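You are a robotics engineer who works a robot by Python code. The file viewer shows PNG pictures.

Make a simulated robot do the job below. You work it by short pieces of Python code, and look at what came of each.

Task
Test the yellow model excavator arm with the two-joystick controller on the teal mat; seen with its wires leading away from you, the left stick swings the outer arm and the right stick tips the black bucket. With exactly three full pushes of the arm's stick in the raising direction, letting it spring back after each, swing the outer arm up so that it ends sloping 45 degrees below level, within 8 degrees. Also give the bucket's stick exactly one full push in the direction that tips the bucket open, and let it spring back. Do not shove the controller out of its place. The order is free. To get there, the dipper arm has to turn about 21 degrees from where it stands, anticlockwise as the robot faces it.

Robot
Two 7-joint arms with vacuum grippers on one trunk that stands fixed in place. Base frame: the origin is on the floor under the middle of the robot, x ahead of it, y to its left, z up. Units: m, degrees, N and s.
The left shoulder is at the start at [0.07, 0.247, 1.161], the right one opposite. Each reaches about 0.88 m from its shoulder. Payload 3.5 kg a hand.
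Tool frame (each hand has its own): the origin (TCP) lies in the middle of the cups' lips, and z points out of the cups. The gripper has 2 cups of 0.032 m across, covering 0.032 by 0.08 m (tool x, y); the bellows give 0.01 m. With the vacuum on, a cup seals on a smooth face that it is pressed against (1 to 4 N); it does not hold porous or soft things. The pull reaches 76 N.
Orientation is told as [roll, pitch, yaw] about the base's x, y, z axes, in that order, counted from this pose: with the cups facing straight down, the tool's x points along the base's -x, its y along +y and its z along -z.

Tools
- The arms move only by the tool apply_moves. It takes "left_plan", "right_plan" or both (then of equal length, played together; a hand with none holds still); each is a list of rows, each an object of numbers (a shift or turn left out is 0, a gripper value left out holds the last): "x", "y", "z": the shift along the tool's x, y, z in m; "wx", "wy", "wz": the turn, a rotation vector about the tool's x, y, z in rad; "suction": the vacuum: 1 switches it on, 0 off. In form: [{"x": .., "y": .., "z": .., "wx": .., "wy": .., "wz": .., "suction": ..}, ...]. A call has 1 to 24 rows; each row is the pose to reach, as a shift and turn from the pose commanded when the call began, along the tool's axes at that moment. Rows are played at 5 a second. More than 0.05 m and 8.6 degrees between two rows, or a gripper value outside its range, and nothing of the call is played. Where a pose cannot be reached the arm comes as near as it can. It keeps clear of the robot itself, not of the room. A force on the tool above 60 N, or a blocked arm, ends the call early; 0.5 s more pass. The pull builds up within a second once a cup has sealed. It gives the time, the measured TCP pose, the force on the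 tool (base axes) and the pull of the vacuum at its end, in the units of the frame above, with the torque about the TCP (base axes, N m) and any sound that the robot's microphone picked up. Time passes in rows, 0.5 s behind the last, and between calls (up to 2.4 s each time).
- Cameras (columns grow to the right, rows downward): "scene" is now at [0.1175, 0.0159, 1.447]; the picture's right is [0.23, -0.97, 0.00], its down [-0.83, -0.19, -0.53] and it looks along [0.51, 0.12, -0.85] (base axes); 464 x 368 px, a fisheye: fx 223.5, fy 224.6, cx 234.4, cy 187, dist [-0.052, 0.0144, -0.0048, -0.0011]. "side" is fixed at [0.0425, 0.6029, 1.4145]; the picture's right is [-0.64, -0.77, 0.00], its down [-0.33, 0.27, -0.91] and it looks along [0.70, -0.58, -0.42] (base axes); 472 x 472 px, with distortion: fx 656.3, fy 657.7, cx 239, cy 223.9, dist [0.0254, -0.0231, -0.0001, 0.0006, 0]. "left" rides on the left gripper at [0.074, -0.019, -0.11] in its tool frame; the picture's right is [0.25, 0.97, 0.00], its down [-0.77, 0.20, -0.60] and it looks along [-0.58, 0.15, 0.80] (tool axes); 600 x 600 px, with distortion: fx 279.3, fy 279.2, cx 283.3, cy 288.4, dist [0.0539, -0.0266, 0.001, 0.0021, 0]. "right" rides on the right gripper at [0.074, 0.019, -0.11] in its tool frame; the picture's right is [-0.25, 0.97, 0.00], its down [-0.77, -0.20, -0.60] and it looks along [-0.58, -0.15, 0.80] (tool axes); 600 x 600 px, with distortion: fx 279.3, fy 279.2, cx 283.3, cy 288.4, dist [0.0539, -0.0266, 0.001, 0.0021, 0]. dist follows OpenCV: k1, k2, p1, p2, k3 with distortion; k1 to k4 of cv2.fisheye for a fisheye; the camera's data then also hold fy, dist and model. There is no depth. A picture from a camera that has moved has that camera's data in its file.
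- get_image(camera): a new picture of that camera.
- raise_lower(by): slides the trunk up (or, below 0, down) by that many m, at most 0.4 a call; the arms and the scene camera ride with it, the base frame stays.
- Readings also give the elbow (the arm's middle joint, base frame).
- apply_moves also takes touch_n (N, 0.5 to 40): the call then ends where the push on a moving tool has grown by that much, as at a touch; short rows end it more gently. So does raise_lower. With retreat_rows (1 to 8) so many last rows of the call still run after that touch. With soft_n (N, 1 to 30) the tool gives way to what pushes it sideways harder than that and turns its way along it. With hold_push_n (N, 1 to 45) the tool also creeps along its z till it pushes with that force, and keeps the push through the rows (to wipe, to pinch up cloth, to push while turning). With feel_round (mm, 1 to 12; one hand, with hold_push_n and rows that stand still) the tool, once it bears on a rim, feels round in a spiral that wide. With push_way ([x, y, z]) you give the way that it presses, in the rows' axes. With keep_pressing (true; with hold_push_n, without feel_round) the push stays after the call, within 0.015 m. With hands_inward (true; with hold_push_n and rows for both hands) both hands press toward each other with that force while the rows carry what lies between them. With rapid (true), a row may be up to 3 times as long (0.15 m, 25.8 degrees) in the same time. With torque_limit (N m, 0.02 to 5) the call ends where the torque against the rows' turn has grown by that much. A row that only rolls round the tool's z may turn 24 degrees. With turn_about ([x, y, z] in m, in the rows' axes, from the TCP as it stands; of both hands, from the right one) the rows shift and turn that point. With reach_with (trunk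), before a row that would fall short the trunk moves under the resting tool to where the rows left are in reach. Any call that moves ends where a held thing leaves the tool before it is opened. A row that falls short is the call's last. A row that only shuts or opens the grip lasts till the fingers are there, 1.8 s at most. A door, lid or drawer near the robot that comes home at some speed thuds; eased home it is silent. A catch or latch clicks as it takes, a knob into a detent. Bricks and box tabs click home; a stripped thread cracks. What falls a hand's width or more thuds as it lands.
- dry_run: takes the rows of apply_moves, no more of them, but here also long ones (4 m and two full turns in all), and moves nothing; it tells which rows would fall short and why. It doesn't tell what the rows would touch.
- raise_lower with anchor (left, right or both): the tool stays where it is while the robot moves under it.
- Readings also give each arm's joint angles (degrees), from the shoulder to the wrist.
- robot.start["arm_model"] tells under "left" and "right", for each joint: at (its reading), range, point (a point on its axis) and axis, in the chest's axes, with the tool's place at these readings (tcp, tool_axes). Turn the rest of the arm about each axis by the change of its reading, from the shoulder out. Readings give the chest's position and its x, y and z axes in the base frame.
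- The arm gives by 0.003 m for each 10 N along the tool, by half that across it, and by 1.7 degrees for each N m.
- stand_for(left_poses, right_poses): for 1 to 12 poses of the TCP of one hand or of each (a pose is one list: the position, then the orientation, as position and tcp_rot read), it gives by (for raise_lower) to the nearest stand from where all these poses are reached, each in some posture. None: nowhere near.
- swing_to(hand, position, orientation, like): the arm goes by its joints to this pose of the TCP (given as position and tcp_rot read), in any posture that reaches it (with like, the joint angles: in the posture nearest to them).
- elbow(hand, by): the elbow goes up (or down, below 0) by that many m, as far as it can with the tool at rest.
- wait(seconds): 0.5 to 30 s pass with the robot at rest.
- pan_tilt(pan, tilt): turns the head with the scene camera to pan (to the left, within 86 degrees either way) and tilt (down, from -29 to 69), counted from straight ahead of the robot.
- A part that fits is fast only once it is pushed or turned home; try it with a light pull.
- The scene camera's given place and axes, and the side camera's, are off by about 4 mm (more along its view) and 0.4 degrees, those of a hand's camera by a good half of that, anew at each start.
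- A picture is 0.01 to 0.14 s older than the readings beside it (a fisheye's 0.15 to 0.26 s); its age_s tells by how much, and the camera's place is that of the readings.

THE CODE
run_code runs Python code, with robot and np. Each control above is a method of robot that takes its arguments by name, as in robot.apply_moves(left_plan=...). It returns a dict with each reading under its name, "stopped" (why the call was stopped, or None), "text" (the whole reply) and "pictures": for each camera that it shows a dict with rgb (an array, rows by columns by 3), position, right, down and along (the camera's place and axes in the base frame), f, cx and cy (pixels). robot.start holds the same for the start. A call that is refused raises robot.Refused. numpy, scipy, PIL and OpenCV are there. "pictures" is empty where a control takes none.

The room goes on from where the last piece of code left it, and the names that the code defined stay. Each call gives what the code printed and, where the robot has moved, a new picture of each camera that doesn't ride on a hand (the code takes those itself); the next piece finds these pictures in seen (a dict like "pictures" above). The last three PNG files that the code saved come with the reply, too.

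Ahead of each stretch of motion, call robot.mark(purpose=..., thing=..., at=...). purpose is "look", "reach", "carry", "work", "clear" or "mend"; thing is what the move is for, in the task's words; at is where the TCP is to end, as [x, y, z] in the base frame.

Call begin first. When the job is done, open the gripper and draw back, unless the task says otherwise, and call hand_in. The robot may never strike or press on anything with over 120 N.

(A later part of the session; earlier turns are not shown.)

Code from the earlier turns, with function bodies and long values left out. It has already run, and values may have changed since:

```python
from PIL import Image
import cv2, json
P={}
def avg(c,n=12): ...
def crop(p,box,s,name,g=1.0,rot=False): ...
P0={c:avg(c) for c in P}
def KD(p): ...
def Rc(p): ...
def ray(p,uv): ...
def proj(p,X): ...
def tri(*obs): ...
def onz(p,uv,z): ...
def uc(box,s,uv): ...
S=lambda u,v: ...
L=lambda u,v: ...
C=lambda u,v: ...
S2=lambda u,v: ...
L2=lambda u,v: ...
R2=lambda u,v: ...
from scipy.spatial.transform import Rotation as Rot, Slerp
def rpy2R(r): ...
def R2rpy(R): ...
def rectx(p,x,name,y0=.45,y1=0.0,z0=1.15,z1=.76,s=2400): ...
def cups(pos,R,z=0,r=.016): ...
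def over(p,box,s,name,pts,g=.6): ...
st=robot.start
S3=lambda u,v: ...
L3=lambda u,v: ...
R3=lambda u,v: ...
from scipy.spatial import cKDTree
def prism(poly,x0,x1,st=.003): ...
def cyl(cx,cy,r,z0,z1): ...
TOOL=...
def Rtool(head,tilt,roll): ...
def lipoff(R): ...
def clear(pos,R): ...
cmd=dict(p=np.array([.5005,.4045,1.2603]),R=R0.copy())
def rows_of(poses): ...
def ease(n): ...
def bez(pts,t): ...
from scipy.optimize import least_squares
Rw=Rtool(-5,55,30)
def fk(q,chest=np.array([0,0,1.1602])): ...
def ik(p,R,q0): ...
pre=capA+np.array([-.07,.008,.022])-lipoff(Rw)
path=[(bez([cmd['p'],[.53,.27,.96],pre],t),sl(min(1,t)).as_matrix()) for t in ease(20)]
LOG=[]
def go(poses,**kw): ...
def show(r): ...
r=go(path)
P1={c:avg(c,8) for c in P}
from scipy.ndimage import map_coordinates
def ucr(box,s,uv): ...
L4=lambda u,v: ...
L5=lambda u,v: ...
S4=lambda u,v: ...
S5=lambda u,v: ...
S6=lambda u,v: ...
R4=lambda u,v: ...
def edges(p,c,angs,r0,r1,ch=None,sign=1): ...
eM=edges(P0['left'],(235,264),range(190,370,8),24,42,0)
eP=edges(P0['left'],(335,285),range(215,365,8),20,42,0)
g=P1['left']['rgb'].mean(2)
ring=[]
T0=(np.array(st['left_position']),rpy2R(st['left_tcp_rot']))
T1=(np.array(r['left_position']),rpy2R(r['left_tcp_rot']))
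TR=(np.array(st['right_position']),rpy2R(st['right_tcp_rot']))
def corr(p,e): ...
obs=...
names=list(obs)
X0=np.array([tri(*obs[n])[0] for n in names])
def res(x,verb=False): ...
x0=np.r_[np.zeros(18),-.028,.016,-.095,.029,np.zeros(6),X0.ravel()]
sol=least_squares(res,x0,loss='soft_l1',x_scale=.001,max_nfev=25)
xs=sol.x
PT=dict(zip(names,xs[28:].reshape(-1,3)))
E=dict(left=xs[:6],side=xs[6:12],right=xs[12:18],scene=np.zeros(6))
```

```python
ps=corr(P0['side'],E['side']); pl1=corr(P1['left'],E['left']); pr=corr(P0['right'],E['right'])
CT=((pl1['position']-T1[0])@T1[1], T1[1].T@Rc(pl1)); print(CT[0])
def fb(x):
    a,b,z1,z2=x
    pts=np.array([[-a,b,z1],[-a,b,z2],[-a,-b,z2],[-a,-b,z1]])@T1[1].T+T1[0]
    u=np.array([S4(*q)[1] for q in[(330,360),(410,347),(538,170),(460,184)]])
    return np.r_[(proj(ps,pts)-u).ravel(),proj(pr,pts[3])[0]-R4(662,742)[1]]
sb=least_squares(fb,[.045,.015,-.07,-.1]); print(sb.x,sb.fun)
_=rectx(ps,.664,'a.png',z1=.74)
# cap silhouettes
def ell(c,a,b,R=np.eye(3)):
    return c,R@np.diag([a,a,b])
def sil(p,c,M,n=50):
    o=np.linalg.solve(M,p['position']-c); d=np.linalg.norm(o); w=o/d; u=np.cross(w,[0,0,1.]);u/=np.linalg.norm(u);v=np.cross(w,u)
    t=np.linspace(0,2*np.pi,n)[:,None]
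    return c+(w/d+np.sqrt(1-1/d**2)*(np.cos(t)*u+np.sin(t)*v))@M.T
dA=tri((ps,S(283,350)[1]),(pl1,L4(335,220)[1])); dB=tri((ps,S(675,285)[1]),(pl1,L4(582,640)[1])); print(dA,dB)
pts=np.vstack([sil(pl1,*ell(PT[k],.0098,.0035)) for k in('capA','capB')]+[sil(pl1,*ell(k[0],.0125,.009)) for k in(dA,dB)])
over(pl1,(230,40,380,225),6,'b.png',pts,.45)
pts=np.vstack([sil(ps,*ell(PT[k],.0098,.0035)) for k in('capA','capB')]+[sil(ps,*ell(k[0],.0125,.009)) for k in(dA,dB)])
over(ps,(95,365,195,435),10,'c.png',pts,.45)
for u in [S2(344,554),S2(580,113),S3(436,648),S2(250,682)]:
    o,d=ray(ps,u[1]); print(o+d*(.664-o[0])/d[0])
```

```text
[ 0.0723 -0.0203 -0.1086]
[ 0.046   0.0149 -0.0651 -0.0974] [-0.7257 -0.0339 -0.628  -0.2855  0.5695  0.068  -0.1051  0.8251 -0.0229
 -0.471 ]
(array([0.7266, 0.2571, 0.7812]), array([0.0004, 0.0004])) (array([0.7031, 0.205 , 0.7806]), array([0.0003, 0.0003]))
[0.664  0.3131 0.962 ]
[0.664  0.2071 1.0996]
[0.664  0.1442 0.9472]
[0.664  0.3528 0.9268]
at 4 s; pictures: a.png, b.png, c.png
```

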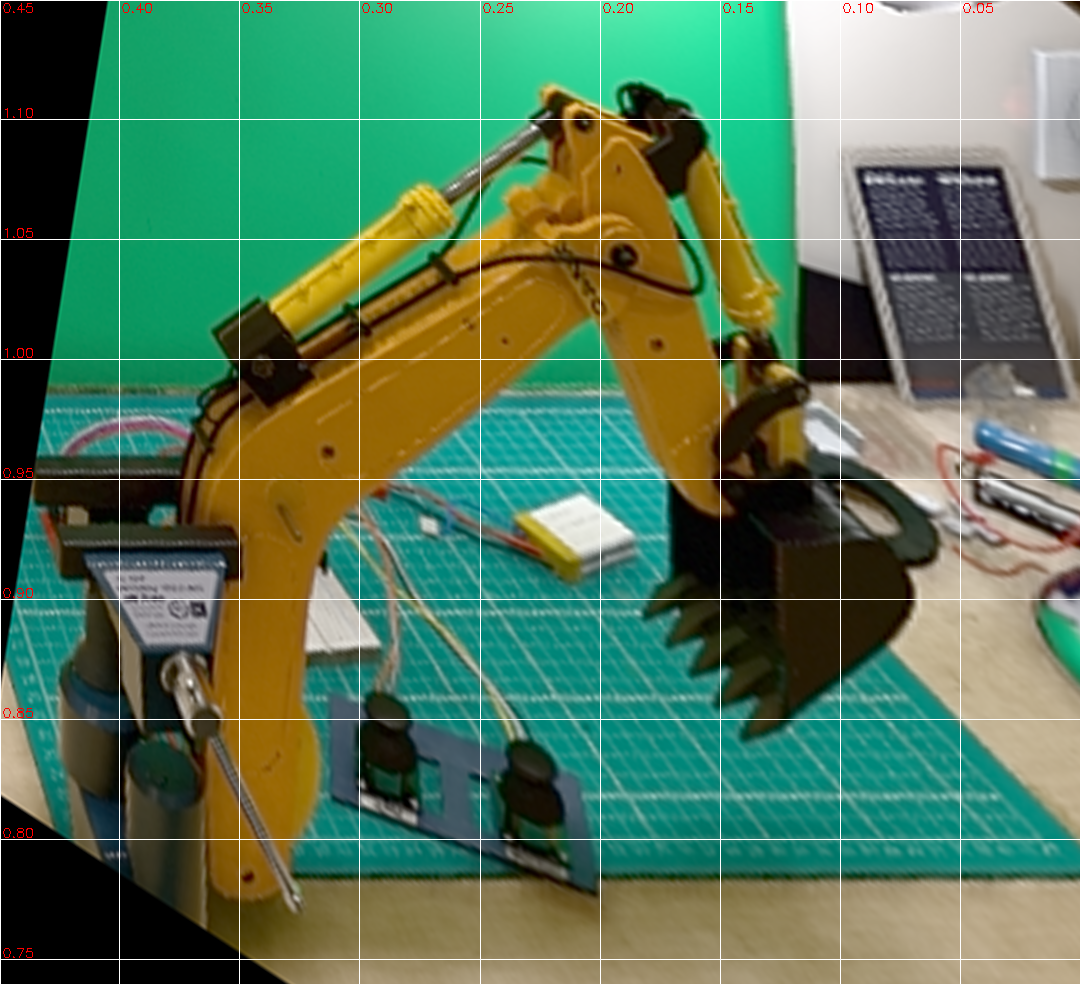

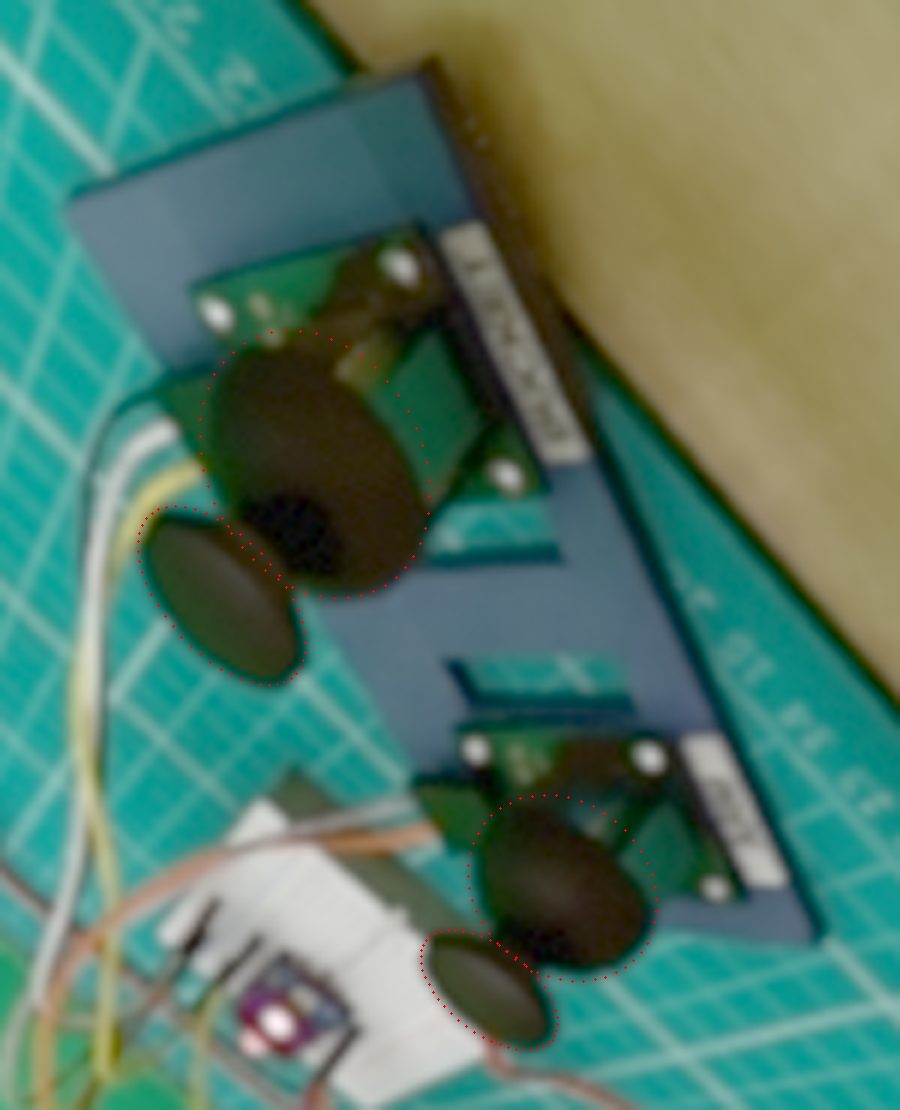

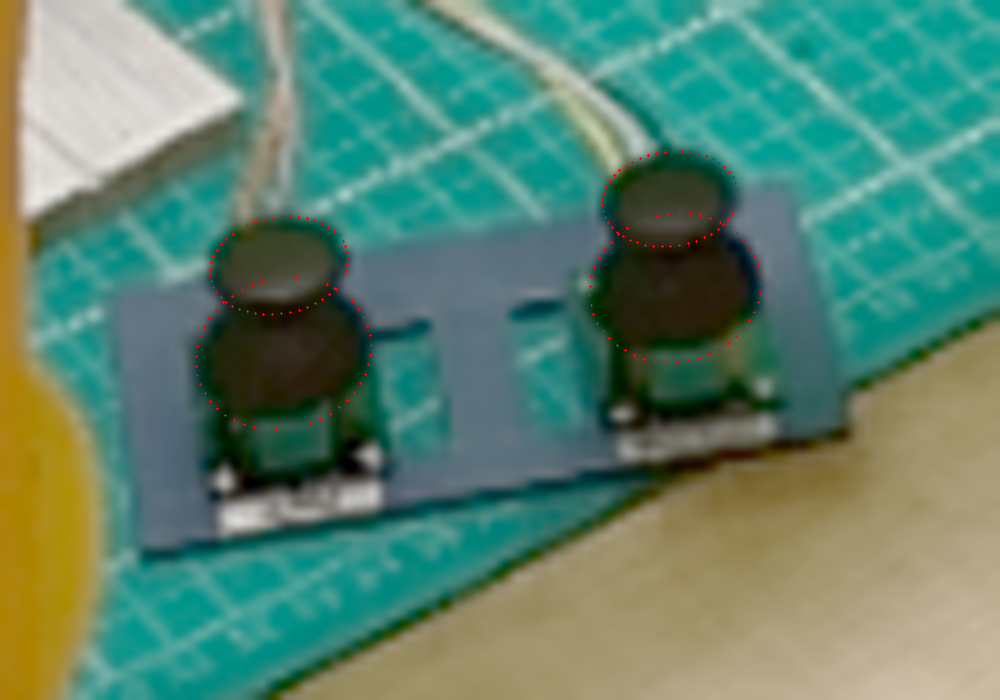

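```python
boom=prism([(.362,.775),(.333,.775),(.316,.83),(.323,.87),(.318,.92),(.30,.94),(.25,.984),(.205,1.02),(.18,1.05),(.23,1.11),(.36,1.02),(.376,.95)],.662,.696)
dip=prism([(.205,1.02),(.18,.96),(.155,.935),(.14,.94),(.113,.99),(.165,1.11),(.225,1.11)],.664,.694)
buck=prism([(.154,.854),(.14,.875),(.138,.935),(.095,.94),(.082,.905),(.115,.872)],.648,.709)
vise=np.vstack([prism([(.35,.94),(.43,.94),(.43,.76),(.37,.76),(.36,.9)],.63,.71),np.linspace([.61,.385,.90],[.6145,.35,.827],30),prism([(.375,.91),(.40,.91),(.40,.885),(.375,.885)],.604,.64)])
OBS={k:cKDTree(v) for k,v in dict(boom=boom,dip=dip,buck=buck,vise=vise).items()}
BOX=np.array([(-.047,y,z) for y in np.linspace(-.016,.016,6) for z in np.linspace(-.064,-.11,8)])
TOOL=np.vstack([TOOL,BOX])
off=cmd['p']-T1[0]
capA=PT['capA']+off; capB=PT['capB']+off
lf=capA-capB; lf[2]=0; lf/=np.linalg.norm(lf); up=np.array([0,0,1.]); fw=np.cross(lf,up); print(capA,capB,fw)
def tipoff(R,inset):
    dn=-up; v=dn-(dn@R[:,2])*R[:,2]; v/=np.linalg.norm(v)
    return .024*R[:,1]+(.016-inset)*v
H=.020; CA,CB=.0095,.003
def capM(al): return Rot.from_rotvec(lf*np.radians(al)).as_matrix()
def face_tcp(cap,al,R,inset=.004):
    Rs=capM(al); c=cap-H*up+Rs@up*H; M=Rs@np.diag([CA,CA,CB]); n=-R[:,2]; w=M.T@n
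    return c+M@w/np.linalg.norm(w)-tipoff(R,inset)
for al in(0,10,20,25,30,35):
    p=face_tcp(capA,al,Rw); print(al,p,clear(p,Rw))
print('behind',clear(capA+.017*fw+.007*up-lipoff(Rw),Rw))
stand=face_tcp(capA,0,Rw)-.006*fw
path=[(bez([cmd['p'],stand-.025*fw+.004*up,stand],t),Rw) for t in ease(8)]
print([min(clear(*q).values()) for q in path])
robot.mark(purpose='reach',thing="the arm's stick (left joystick)",at=[float(v) for v in stand])
r=go(path); show(r)
def snap(n=8):
    d={c:avg(c,n) for c in P}
    for c in d: d[c]['name']=c
    return d
def handcam(p,pos=None,R=None):
    pos=cmd['p'] if pos is None else pos; R=cmd['R'] if R is None else R
    q=dict(p); q['position']=pos+R@CT[0]; q['right'],q['down'],q['along']=(R@CT[1]).T; return q
P2=snap(); pl2=handcam(P2['left'])
pts=np.vstack([sil(pl2,*ell(k,CA,CB)) for k in(capA,capB)]+[cups(cmd['p'],cmd['R'])]+[PT[k]+off for k in('al','ar','bl','br','nl','nr','fr')])
over(pl2,(220,60,420,320),4.5,'a.png',pts,.45)
crop(P2['side'],(0,170,300,472),3.5,'b.png',.7)
crop(P2['right'],(470,90,570,190),9,'c.png',.5)
```

```text
[0.7245 0.2558 0.7972] [0.7012 0.2043 0.797 ] [ 0.9111 -0.4121  0.    ]
0 [0.7272 0.2347 0.8175] {'boom': 0.039, 'dip': 0.061, 'buck': 0.044, 'vise': 0.07}
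10 [0.7305 0.2335 0.8185] {'boom': 0.039, 'dip': 0.058, 'buck': 0.041, 'vise': 0.07}
20 [0.7339 0.2322 0.819 ] {'boom': 0.038, 'dip': 0.055, 'buck': 0.037, 'vise': 0.07}
25 [0.7356 0.2314 0.819 ] {'boom': 0.037, 'dip': 0.054, 'buck': 0.035, 'vise': 0.07}
30 [0.7373 0.2307 0.8188] {'boom': 0.037, 'dip': 0.053, 'buck': 0.034, 'vise': 0.07}
35 [0.739  0.2299 0.8185] {'boom': 0.037, 'dip': 0.052, 'buck': 0.032, 'vise': 0.071}
behind {'boom': 0.025, 'dip': 0.038, 'buck': 0.016, 'vise': 0.07}
[0.034, 0.033, 0.033, 0.034, 0.035, 0.036, 0.037, 0.038]
{'stopped': None, 'clock': 6.3, 'left_position': [0.7218, 0.2375, 0.8162], 'left_tcp_rot': [-35.3, -45.4, 39.9], 'left_force': [0.6, -0.2, 0.5], 'left_torque': [-0.03, 0.02, -0.02], 'chest position': [-0.0001, 0.0003, 1.1601]} cmd [0.7217 0.2372 0.8175] [-35.5296 -45.1866  40.1879]
at 6 s; pictures: scene, side, a.png, b.png, c.png
```

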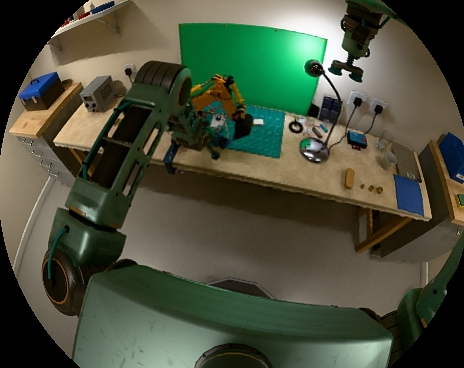

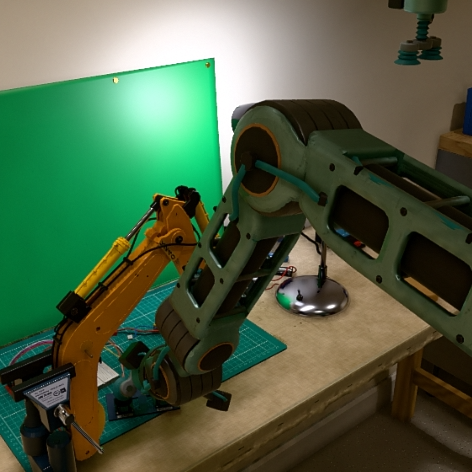

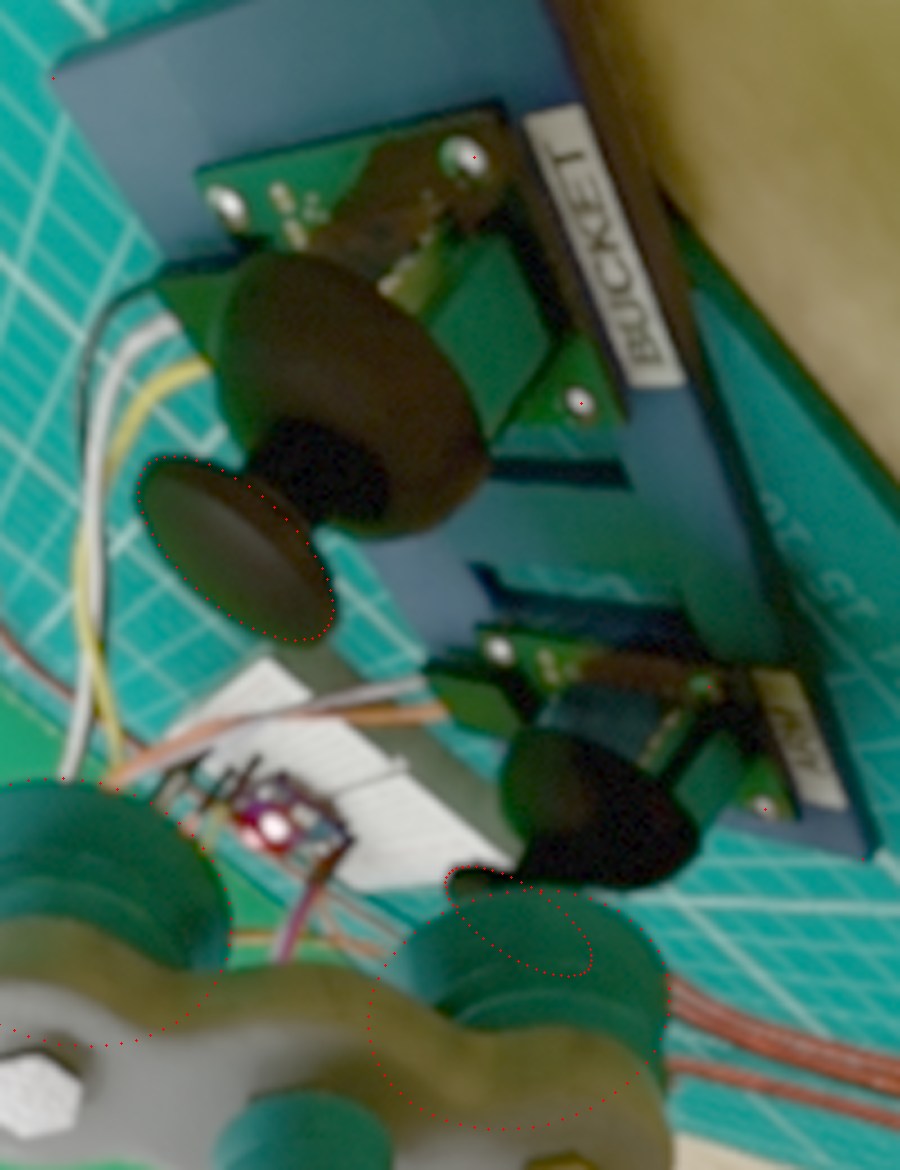

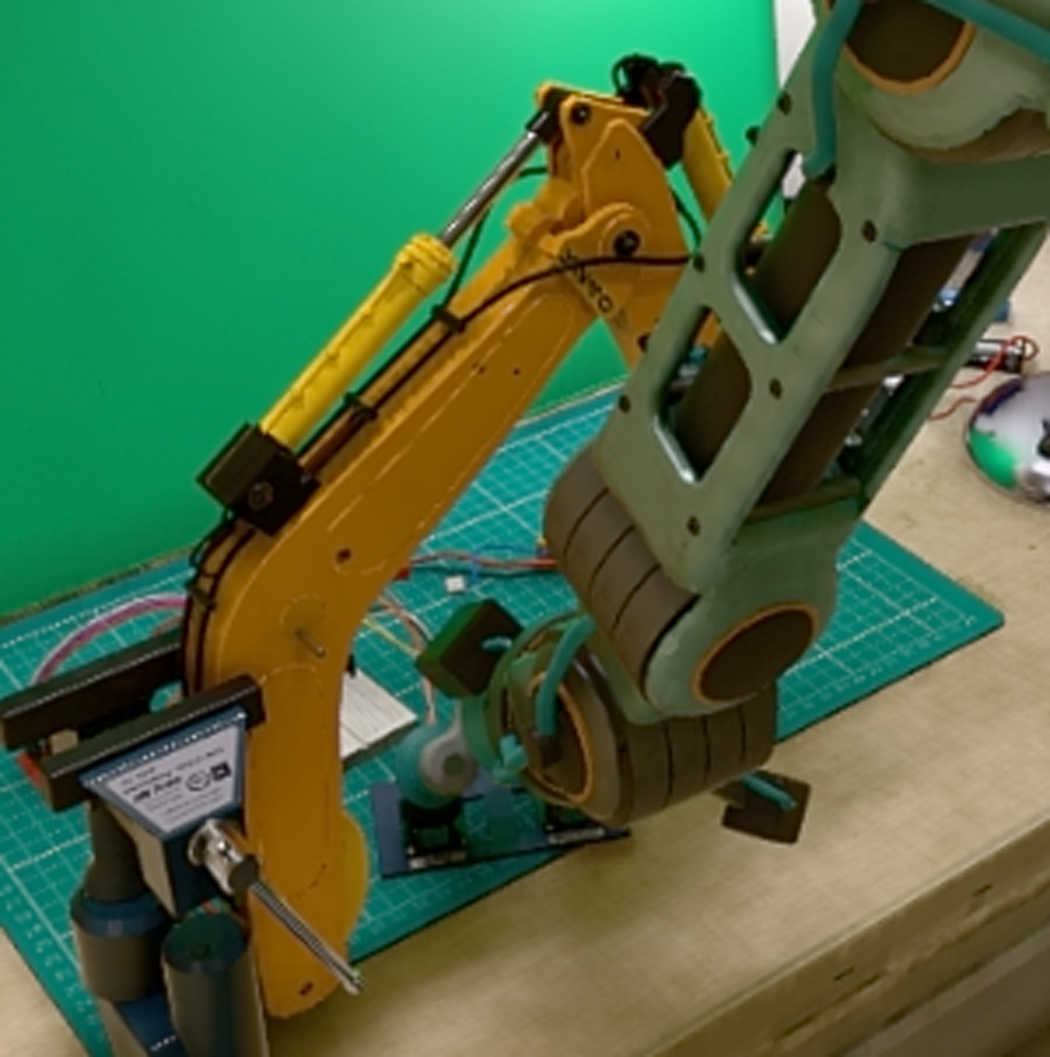

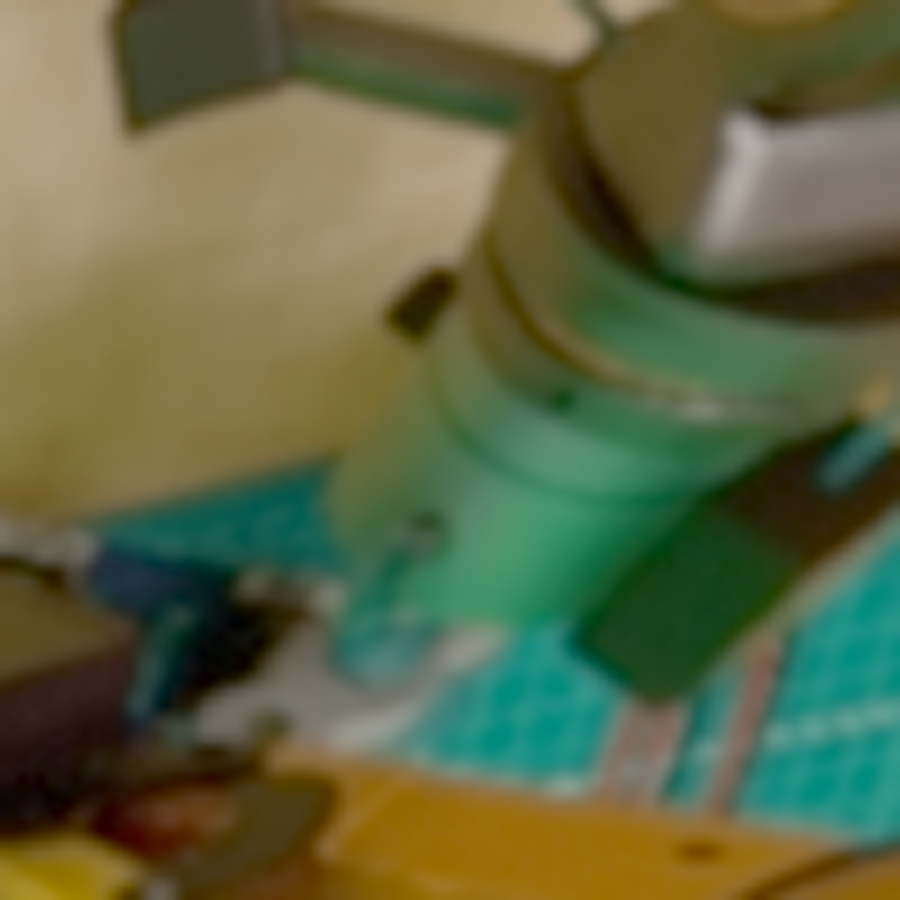

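```python
PIV=np.array([.1935,1.0462])
def polypts(poly,x,st=.001):
    poly=np.array(poly);c=(poly*1e4).astype(np.float32)
    return np.array([(x,y,z) for y in np.arange(poly[:,0].min(),poly[:,0].max(),st) for z in np.arange(poly[:,1].min(),poly[:,1].max(),st) if cv2.pointPolygonTest(c,(y*1e4,z*1e4),False)>0])
def rotx(X,a,c=PIV):
    c3=np.array([0,c[0],c[1]]); return (X-c3)@Rot.from_euler('x',-a,degrees=True).as_matrix().T+c3
def samp(p,img,X):
    u=proj(p,X); return np.concatenate([map_coordinates(img[...,k],[u[:,1],u[:,0]],order=1) for k in range(3)])
MS=polypts([(.213,1.104),(.203,1.106),(.188,1.09),(.176,1.065),(.205,1.064)],.6655)
MC=polypts([(.20,1.02),(.183,.96),(.16,.935),(.145,.945),(.15,1.0),(.125,1.02),(.155,1.10),(.2,1.10)],.668)
MR=polypts([(.19,1.02),(.175,.965),(.16,.965),(.155,1.0),(.165,1.025)],.6665)
def dipang(Pn):
    out={}
    for n,cam,ref,M in(('side',ps,P0,MS),('scene',P2['scene'],P2,MC),('right',pr,P2,MR)):
        a0=samp(cam,ref[n]['rgb'],M); A=np.arange(-15,40,.2)
        sc=[np.corrcoef(a0,samp(cam,Pn[n]['rgb'],rotx(M,a)))[0,1] for a in A]
        out[n]=(round(float(A[np.argmax(sc)]),1),round(float(max(sc)),3))
    return out
print(rotx(np.array([[0,.144,.947]]),20))
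F=lambda al,cap=None:(face_tcp(capA if cap is None else cap,al,Rw),Rw)
robot.mark(purpose='work',thing="the arm's stick: a part-way nudge to find the raising direction",at=[float(v) for v in stand])
r=go([F(0),F(7),F(12),F(12),F(12),F(0),(stand,Rw)]); show(r); print([l for l in r['text'].split('\n') if 'sound' in l or 'hear' in l])
P3=snap(); print(dipang(P3))
def view(Pn):
    pl=handcam(Pn['left'])
    pts=np.vstack([sil(pl,*ell(k,CA,CB)) for k in(capA,capB)]+[cups(cmd['p'],cmd['R'])]+[PT[k]+off for k in('al','ar','bl','br','nl','nr','fr','t0','t4')])
    over(pl,(0,0,480,400),2.6,'a.png',pts,.5)
    crop(Pn['scene'],(170,60,300,180),7,'b.png',.6)
view(P3)
```

```text
[[0.     0.1131 0.9699]]
{'stopped': None, 'clock': 8.0, 'left_position': [0.7214, 0.2377, 0.816], 'left_tcp_rot': [-35.5, -45.5, 40.0], 'left_force': [-0.7, 0.5, 0.1], 'left_torque': [0.01, -0.02, 0.02], 'chest position': [-0.0002, 0.0003, 1.1601]} cmd [0.7217 0.2372 0.8175] [-35.5296 -45.1866  40.1879]
[]
{'side': (-0.0, 1.0), 'scene': (-0.0, 1.0), 'right': (0.2, 0.999)}
at 8 s; pictures: scene, side, a.png, b.png
```

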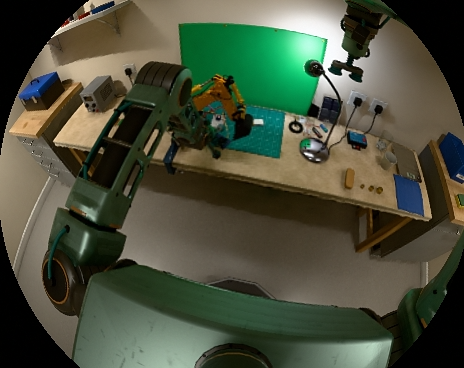

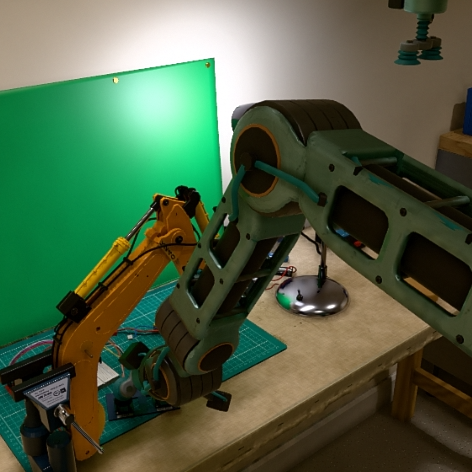

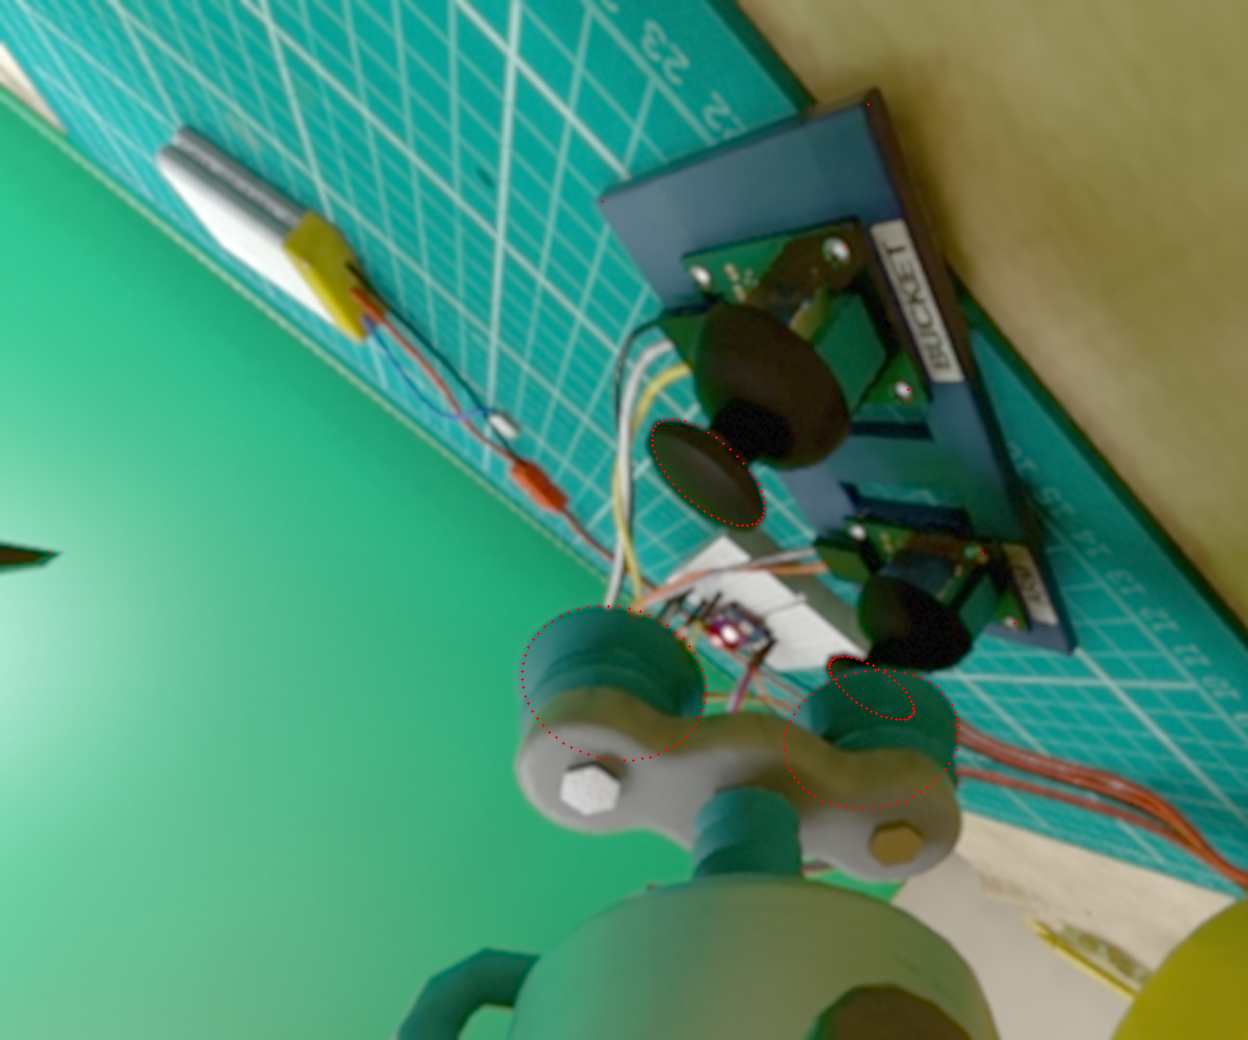

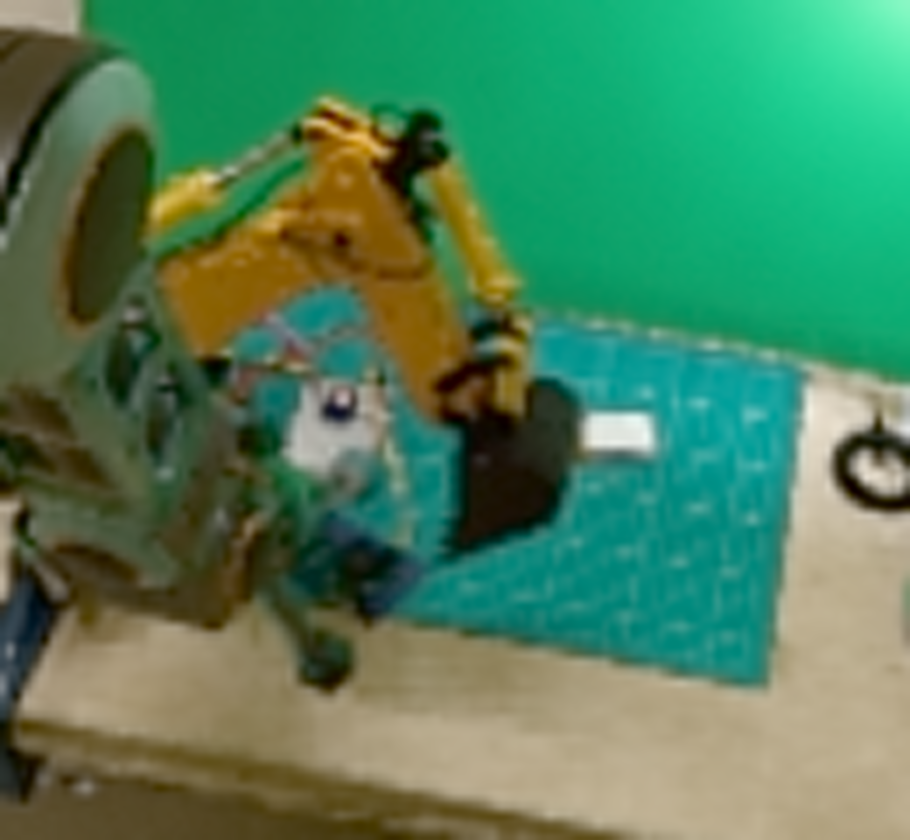

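```python
def shift(a,b,box):
    A=a['rgb'].mean(2).astype(np.float32);B=b['rgb'].mean(2).astype(np.float32)
    T=A[box[1]:box[3],box[0]:box[2]];W=np.float32([[1,0,box[0]],[0,1,box[1]]])
    cc,W=cv2.findTransformECC(T,B,W,cv2.MOTION_TRANSLATION,(3,100,1e-6),None,1);return (W[:,2]-box[:2]).round(2),round(cc,3)
for n,b in dict(tooth=(8,200,40,228),batt=(50,40,110,90),conn=(180,150,225,200),mat=(230,0,290,50),plate=(250,80,370,150),armmod=(365,200,412,250),dome=(325,215,365,245),foot=(420,340,480,400)).items(): print(n,shift(P2['left'],P3['left'],b))
print(proj(pl2,rotx(PT['t4'][None],1))-proj(pl2,PT['t4']))
print(r['text'])
```

```text
tooth (array([-0.7 ,  0.31]), 0.999)
batt (array([-0.36,  0.14]), 0.998)
conn (array([-0.45,  0.05]), 0.991)
mat (array([-1.28,  1.22]), 0.995)
plate (array([-1.46,  0.83]), 0.989)
armmod (array([-1.37,  0.26]), 0.992)
dome (array([-1.05, -0.03]), 0.996)
foot (array([-0.99, -0.25]), 0.999)
[[-13.4101  -5.3844]]
clock: 8.0
left_position: [0.7214, 0.2377, 0.816]
left_tcp_rot: [-35.5, -45.5, 40.0]
left_force: [-0.7, 0.5, 0.1]
left_torque: [0.01, -0.02, 0.02]
left_pull: 0.0
left_joint angles: [105.7, -4.3, -7.4, 85.8, -8.7, 35.3, 29.9]
left_elbow: [0.4213, 0.2244, 1.2267]
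right_position: [0.552, -0.1198, 1.2469]
right_tcp_rot: [0.0, 0.0, 0.1]
right_force: [0.2, 0.8, -0.1]
right_torque: [0.0, 0.0, -0.02]
right_pull: 0.1
right_joint angles: [152.2, -2.6, 31.1, 73.2, 54.9, -75.4, -24.9]
right_elbow: [0.2619, -0.214, 1.4622]
left joints allow a turn about the tool's z of: [230.0, -270.0]
trunk travel left (down, up): [-0.657, 0.183]
chest position: [-0.0002, 0.0003, 1.1601]
chest axes: [[1.0, 0.0, -0.0001], [0.0, 1.0, -0.0001], [0.0001, 0.0001, 1.0]]
head pan, tilt: [13.2, 58.3]
at 8 s; pictures: none, as the robot has not moved
```

```python
robot.mark(purpose='work',thing="the arm's stick",at=[float(v) for v in F(12)[0]])
r=go([F(0),F(7),F(12)]); show(r)
P4=snap(4); print(dipang(P4))
def stickpts(pl,cap,al):
    Rs=capM(al); pv=cap-H*up
    return np.vstack([sil(pl,*ell(pv+Rs@up*H,CA,CB,Rs)),sil(pl,*ell(pv+Rs@up*(H-.0155),.0122,.008,Rs))])
pl=handcam(P4['left'])
over(pl,(290,180,410,300),8,'a.png',np.vstack([stickpts(pl,capA,12)]+[PT[k]+off for k in('al','ar','nl')]),.4)
over(pl2,(300,180,420,300),8,'b.png',np.vstack([stickpts(pl2,capA,0)]+[PT[k]+off for k in('al','ar','nl')]),.4)
```

```text
{'stopped': None, 'clock': 8.9, 'left_position': [0.7307, 0.234, 0.82], 'left_tcp_rot': [-35.5, -45.5, 40.0], 'left_force': [0.4, -0.2, 0.0], 'left_torque': [0.02, -0.02, -0.03], 'chest position': [-0.0001, 0.0002, 1.1601]} cmd [0.7311 0.2333 0.8187] [-35.5296 -45.1866  40.1879]
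{'side': (-0.0, 1.0), 'scene': (-0.0, 0.999), 'right': (-0.0, 0.999)}
at 9 s; pictures: scene, side, a.png, b.png
```

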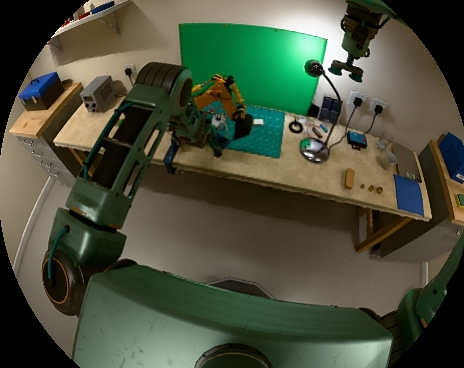

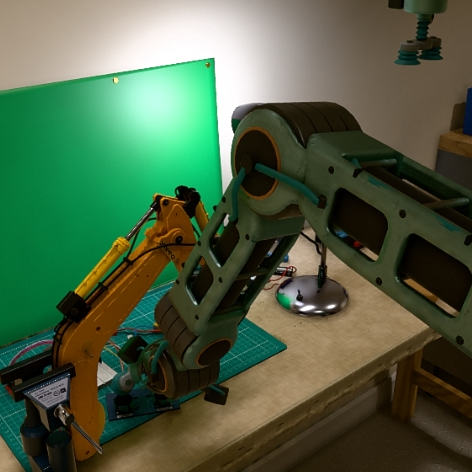

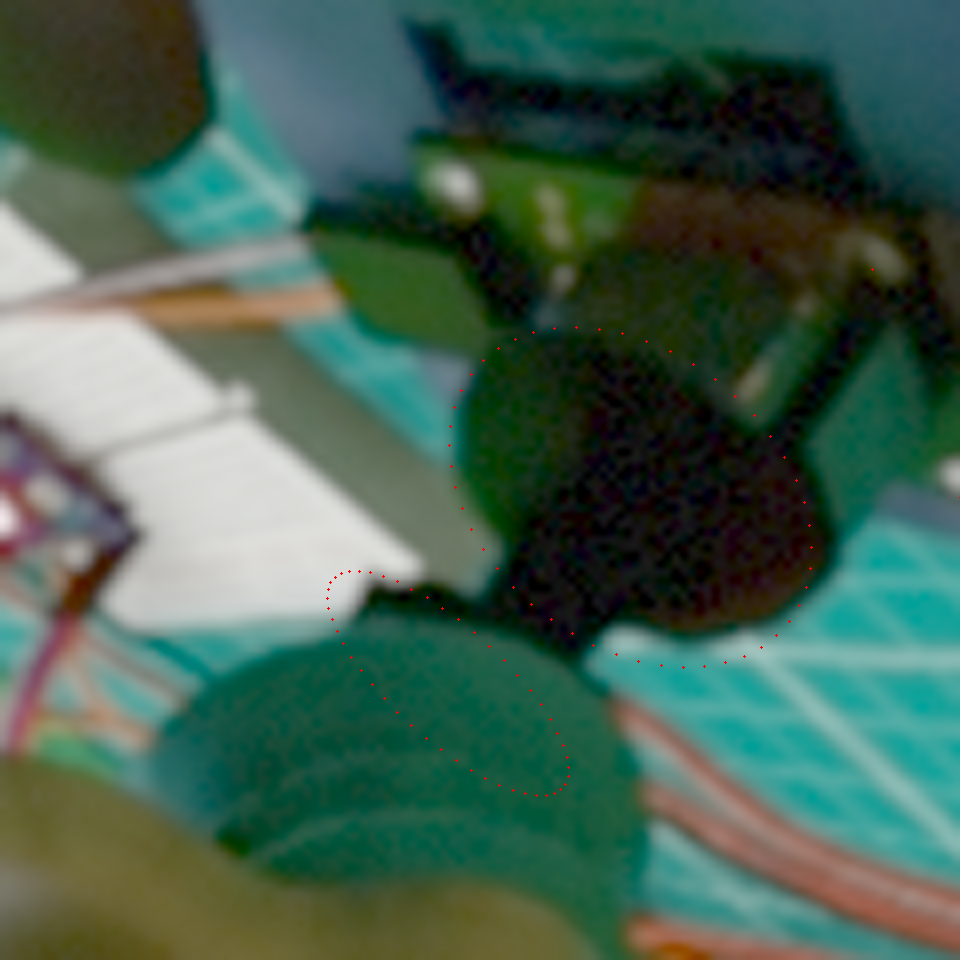

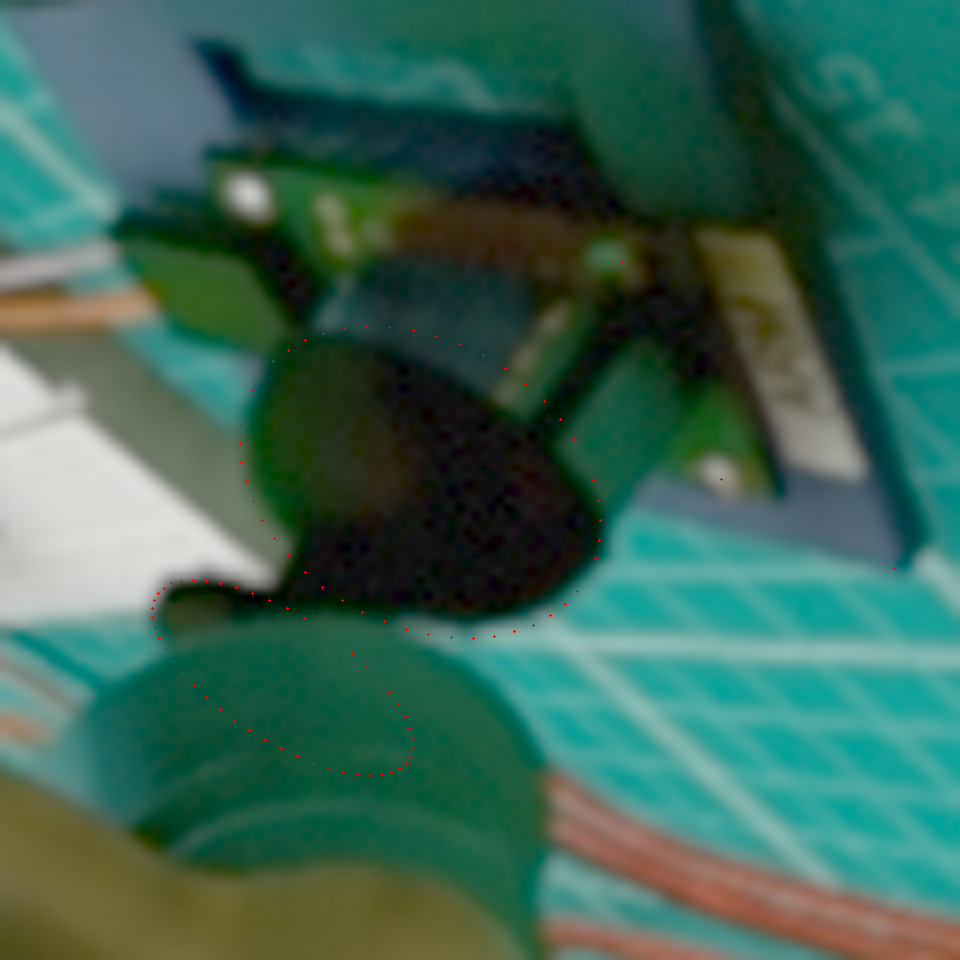

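```python
from scipy.ndimage import gaussian_filter
ZM=.7632; ZP=.7665
def grid(poly,st=2):
    c=np.array(poly,np.float32)
    return np.array([(u,v) for u in range(0,600,st) for v in range(0,400,st) if cv2.pointPolygonTest(c,(u,v),False)>0],float)
def onzs(p,uv,z):
    K,D=KD(p);n=cv2.undistortPoints(uv.reshape(-1,1,2),K,D).reshape(-1,2);d=np.c_[n,np.ones(len(n))]@Rc(p).T
    return p['position']+d*((z-p['position'][2])/d[:,2])[:,None]
um=np.vstack([grid([(120,20),(265,20),(290,42),(222,70),(240,110),(225,170),(170,135)]),grid([(380,258),(415,260),(412,228),(475,290),(470,310),(385,275)],1)])
XM=onzs(pl2,um,ZM)
def hp(img,s):
    g=np.log(img.mean(2)+8); return gaussian_filter(g,s)-gaussian_filter(g,s*3+3)
def sm(g,u): return map_coordinates(g,[u[:,1],u[:,0]],order=1,mode='nearest')
def refine(pn,X=None,u0=None):
    X=XM if X is None else X; u0=um if u0 is None else u0
    e=np.zeros(6)
    for s in(3,1.5,.8):
        a=sm(hp(P2['left']['rgb'],s),u0);g=hp(pn['rgb'],s)
        f=lambda e:np.r_[(sm(g,proj(corr(pn,e*1e-3),X))-a)/a.std(),e/[1,1,1,4,4,4]*1.]
        so=least_squares(f,e,loss='soft_l1',f_scale=.5,diff_step=None,max_nfev=20); e=so.x
    return corr(pn,e*1e-3),e,np.std(so.fun)
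pl4,e,sd=refine(handcam(P4['left'])); print(e,sd)
def tcp_of(pl):
    R=Rc(pl)@CT[1].T; return pl['position']-R@CT[0]
print(tcp_of(pl4)-cmd['p'])
def multi(pl,cap,als,name,s=10):
    c=proj(pl,cap-.01*up)[0].astype(int); box=(c[0]-50,c[1]-50,c[0]+50,c[1]+50)
    im=pl['rgb'].astype(float)[box[1]:box[3],box[0]:box[2]]
    im=cv2.resize(255*(im/255.)**.42,None,fx=s,fy=s,interpolation=cv2.INTER_CUBIC).clip(0,255).astype(np.uint8)
    for al,col in zip(als,[(255,0,0),(255,255,0),(0,128,255),(255,0,255)]):
        for u in proj(pl,stickpts(pl,cap,al)):
            q=(u-np.array(box[:2])+.5)*s-.5; cv2.circle(im,(int(round(q[0])),int(round(q[1]))),2,col,-1)
    Image.fromarray(im).save(name)
# fit stick shape on the bucket stick's outline
def lum(p): return np.log(p['rgb'][...,1]+p['rgb'][...,2]+30)
def snapedges(p,X,cen,rng=3.5,thr=.06):
    U=proj(p,X);g=lum(p);out=[]
    for i,u in enumerate(U[:-1]):
        t=U[i+1]-U[i-1 if i else -2];n=np.array([t[1],-t[0]]);n/=np.linalg.norm(n)
        if n@(u-proj(p,cen)[0])<0:n=-n
        rr=np.arange(-rng,rng,.1);v=map_coordinates(p['rgb'][...,1]+p['rgb'][...,2],[u[1]+rr*n[1],u[0]+rr*n[0]],order=3);d=np.gradient(v);k=np.argmax(d)
        if d[k]>2 and 2<k<len(rr)-3 and v[0]<45: out.append(u+rr[k]*n)
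    return np.array(out)
def elldist(p,U,c,M):
    out=[]
    for u in U:
        o,d=ray(p,u);o2=np.linalg.solve(M,o-c);d2=np.linalg.solve(M,d);d2/=np.linalg.norm(d2);q=o2-(o2@d2)*d2;nq=np.linalg.norm(q)
        out.append((nq-1)/np.linalg.norm(np.linalg.solve(M.T,q/nq)))
    return np.array(out)*1000
pl1c=dict(pl1);pl1c['position']=pl1['position']+off
for nm,c,a,b in(('capB',capB,CA,CB),('domeB',capB-.0155*up,.012,.007),('capA',capA,CA,CB),('domeA',capA-.0155*up,.012,.007)):
    Us=[(p,snapedges(p,sil(p,*ell(c,a,b),70),c)) for p in(pl2,pl1c)]
    so=least_squares(lambda x:np.concatenate([elldist(p,U,*ell(c+x[:3]/1e3,x[3]/1e3,x[4]/1e3)) for p,U in Us]),[0,0,0,a*1e3,b*1e3],loss='soft_l1',f_scale=.15)
    print(nm,so.x,np.std(so.fun),[len(U) for p,U in Us])
multi(pl4,capA,[0,5,10],'a.png')
```

```text
[-0.132   0.6103  0.3584 -1.0294  0.5838 -0.4845] 0.1696703702322183
[0.0003 0.0005 0.0006]
capB [-0.5198  0.1813  0.2541  9.9119  3.6668] 0.1274854009981076 [54, 58]
domeB [ 0.015  -0.051   0.0358 12.6112  7.8597] 0.29444138393260727 [24, 22]
capA [ 1.5265  0.4996 -0.696   9.7424  3.6351] 0.16108564055239474 [21, 56]
domeA [ 1.1249  0.3659 -1.1966 12.4698  8.2336] 0.44702161908725707 [32, 32]
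at 9 s; pictures: a.png
```

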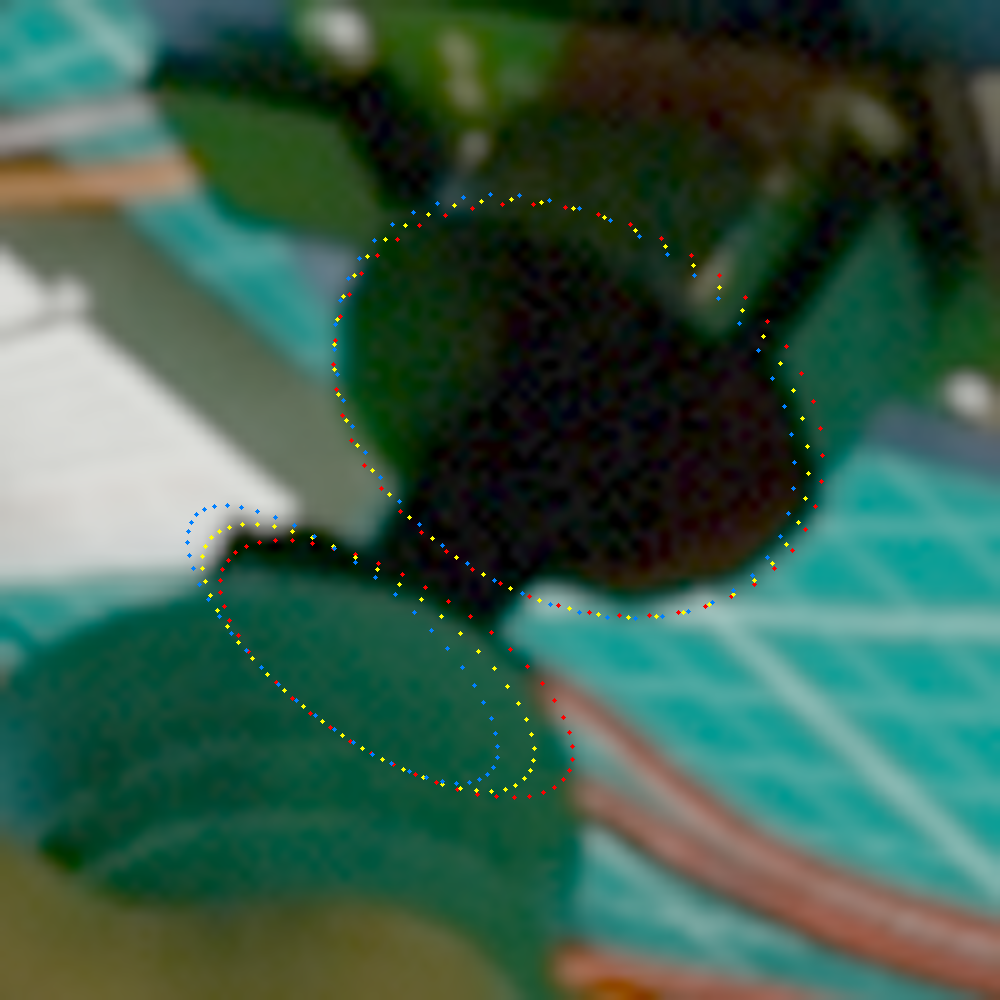

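```python
BB=(428,150,470,218)
print(shift(P3['right'],P4['right'],BB))
def creep(target,ref,back):
    r=go([((cmd['p']+target)/2,Rw),(target,Rw)]); pos=cmd['p'].copy()
    a=robot.get_image(camera='left')['pictures']['left']; b=robot.get_image(camera='right')['pictures']['right']
    s=shift(ref['right'],b,BB)
    moved=np.linalg.norm(s[0])>.2
    if moved: r2=go([(back,Rw)])
    show(r); print('bucket shift',s,'backed off' if moved else 'holding')
    if moved: show(r2)
    return handcam(a,pos),moved
capA=capA+np.array([.0012,.0004,-.0006]); CA,CB=.0097,.0034
tg=cmd['p']+.0012*fw-.0025*up
robot.mark(purpose='work',thing="the arm's stick",at=[float(v) for v in tg])
pl5,moved=creep(tg,P4,stand+.003*fw-.001*up)
P5=snap(4); print(dipang(P5))
if not moved: pl5=handcam(P5['left'])
pl5,e,sd=refine(pl5); print(e,sd,tcp_of(pl5),tg)
multi(pl5,capA,[0,6,12,18],'a.png')
```

```text
(array([ 0.02, -0.07]), 0.999)
{'stopped': None, 'clock': 9.8, 'left_position': [0.731, 0.2329, 0.8162], 'left_tcp_rot': [-35.4, -45.3, 40.0], 'left_force': [-1.2, -0.1, -0.2], 'left_torque': [0.0, 0.01, -0.03], 'chest position': [-0.0001, 0.0002, 1.1601]} cmd [0.7322 0.2328 0.8162] [-35.5296 -45.1866  40.1879]
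bucket shift (array([ 0.11, -0.01]), 0.999) holding
{'side': (-0.0, 1.0), 'scene': (-0.0, 0.998), 'right': (-0.0, 0.999)}
[ 0.4263  0.1581 -0.2238 -1.5323  0.7943 -0.0374] 0.15421702746340674 [0.7318 0.2333 0.8162] [0.7322 0.2328 0.8162]
at 10 s; pictures: scene, side, a.png
```

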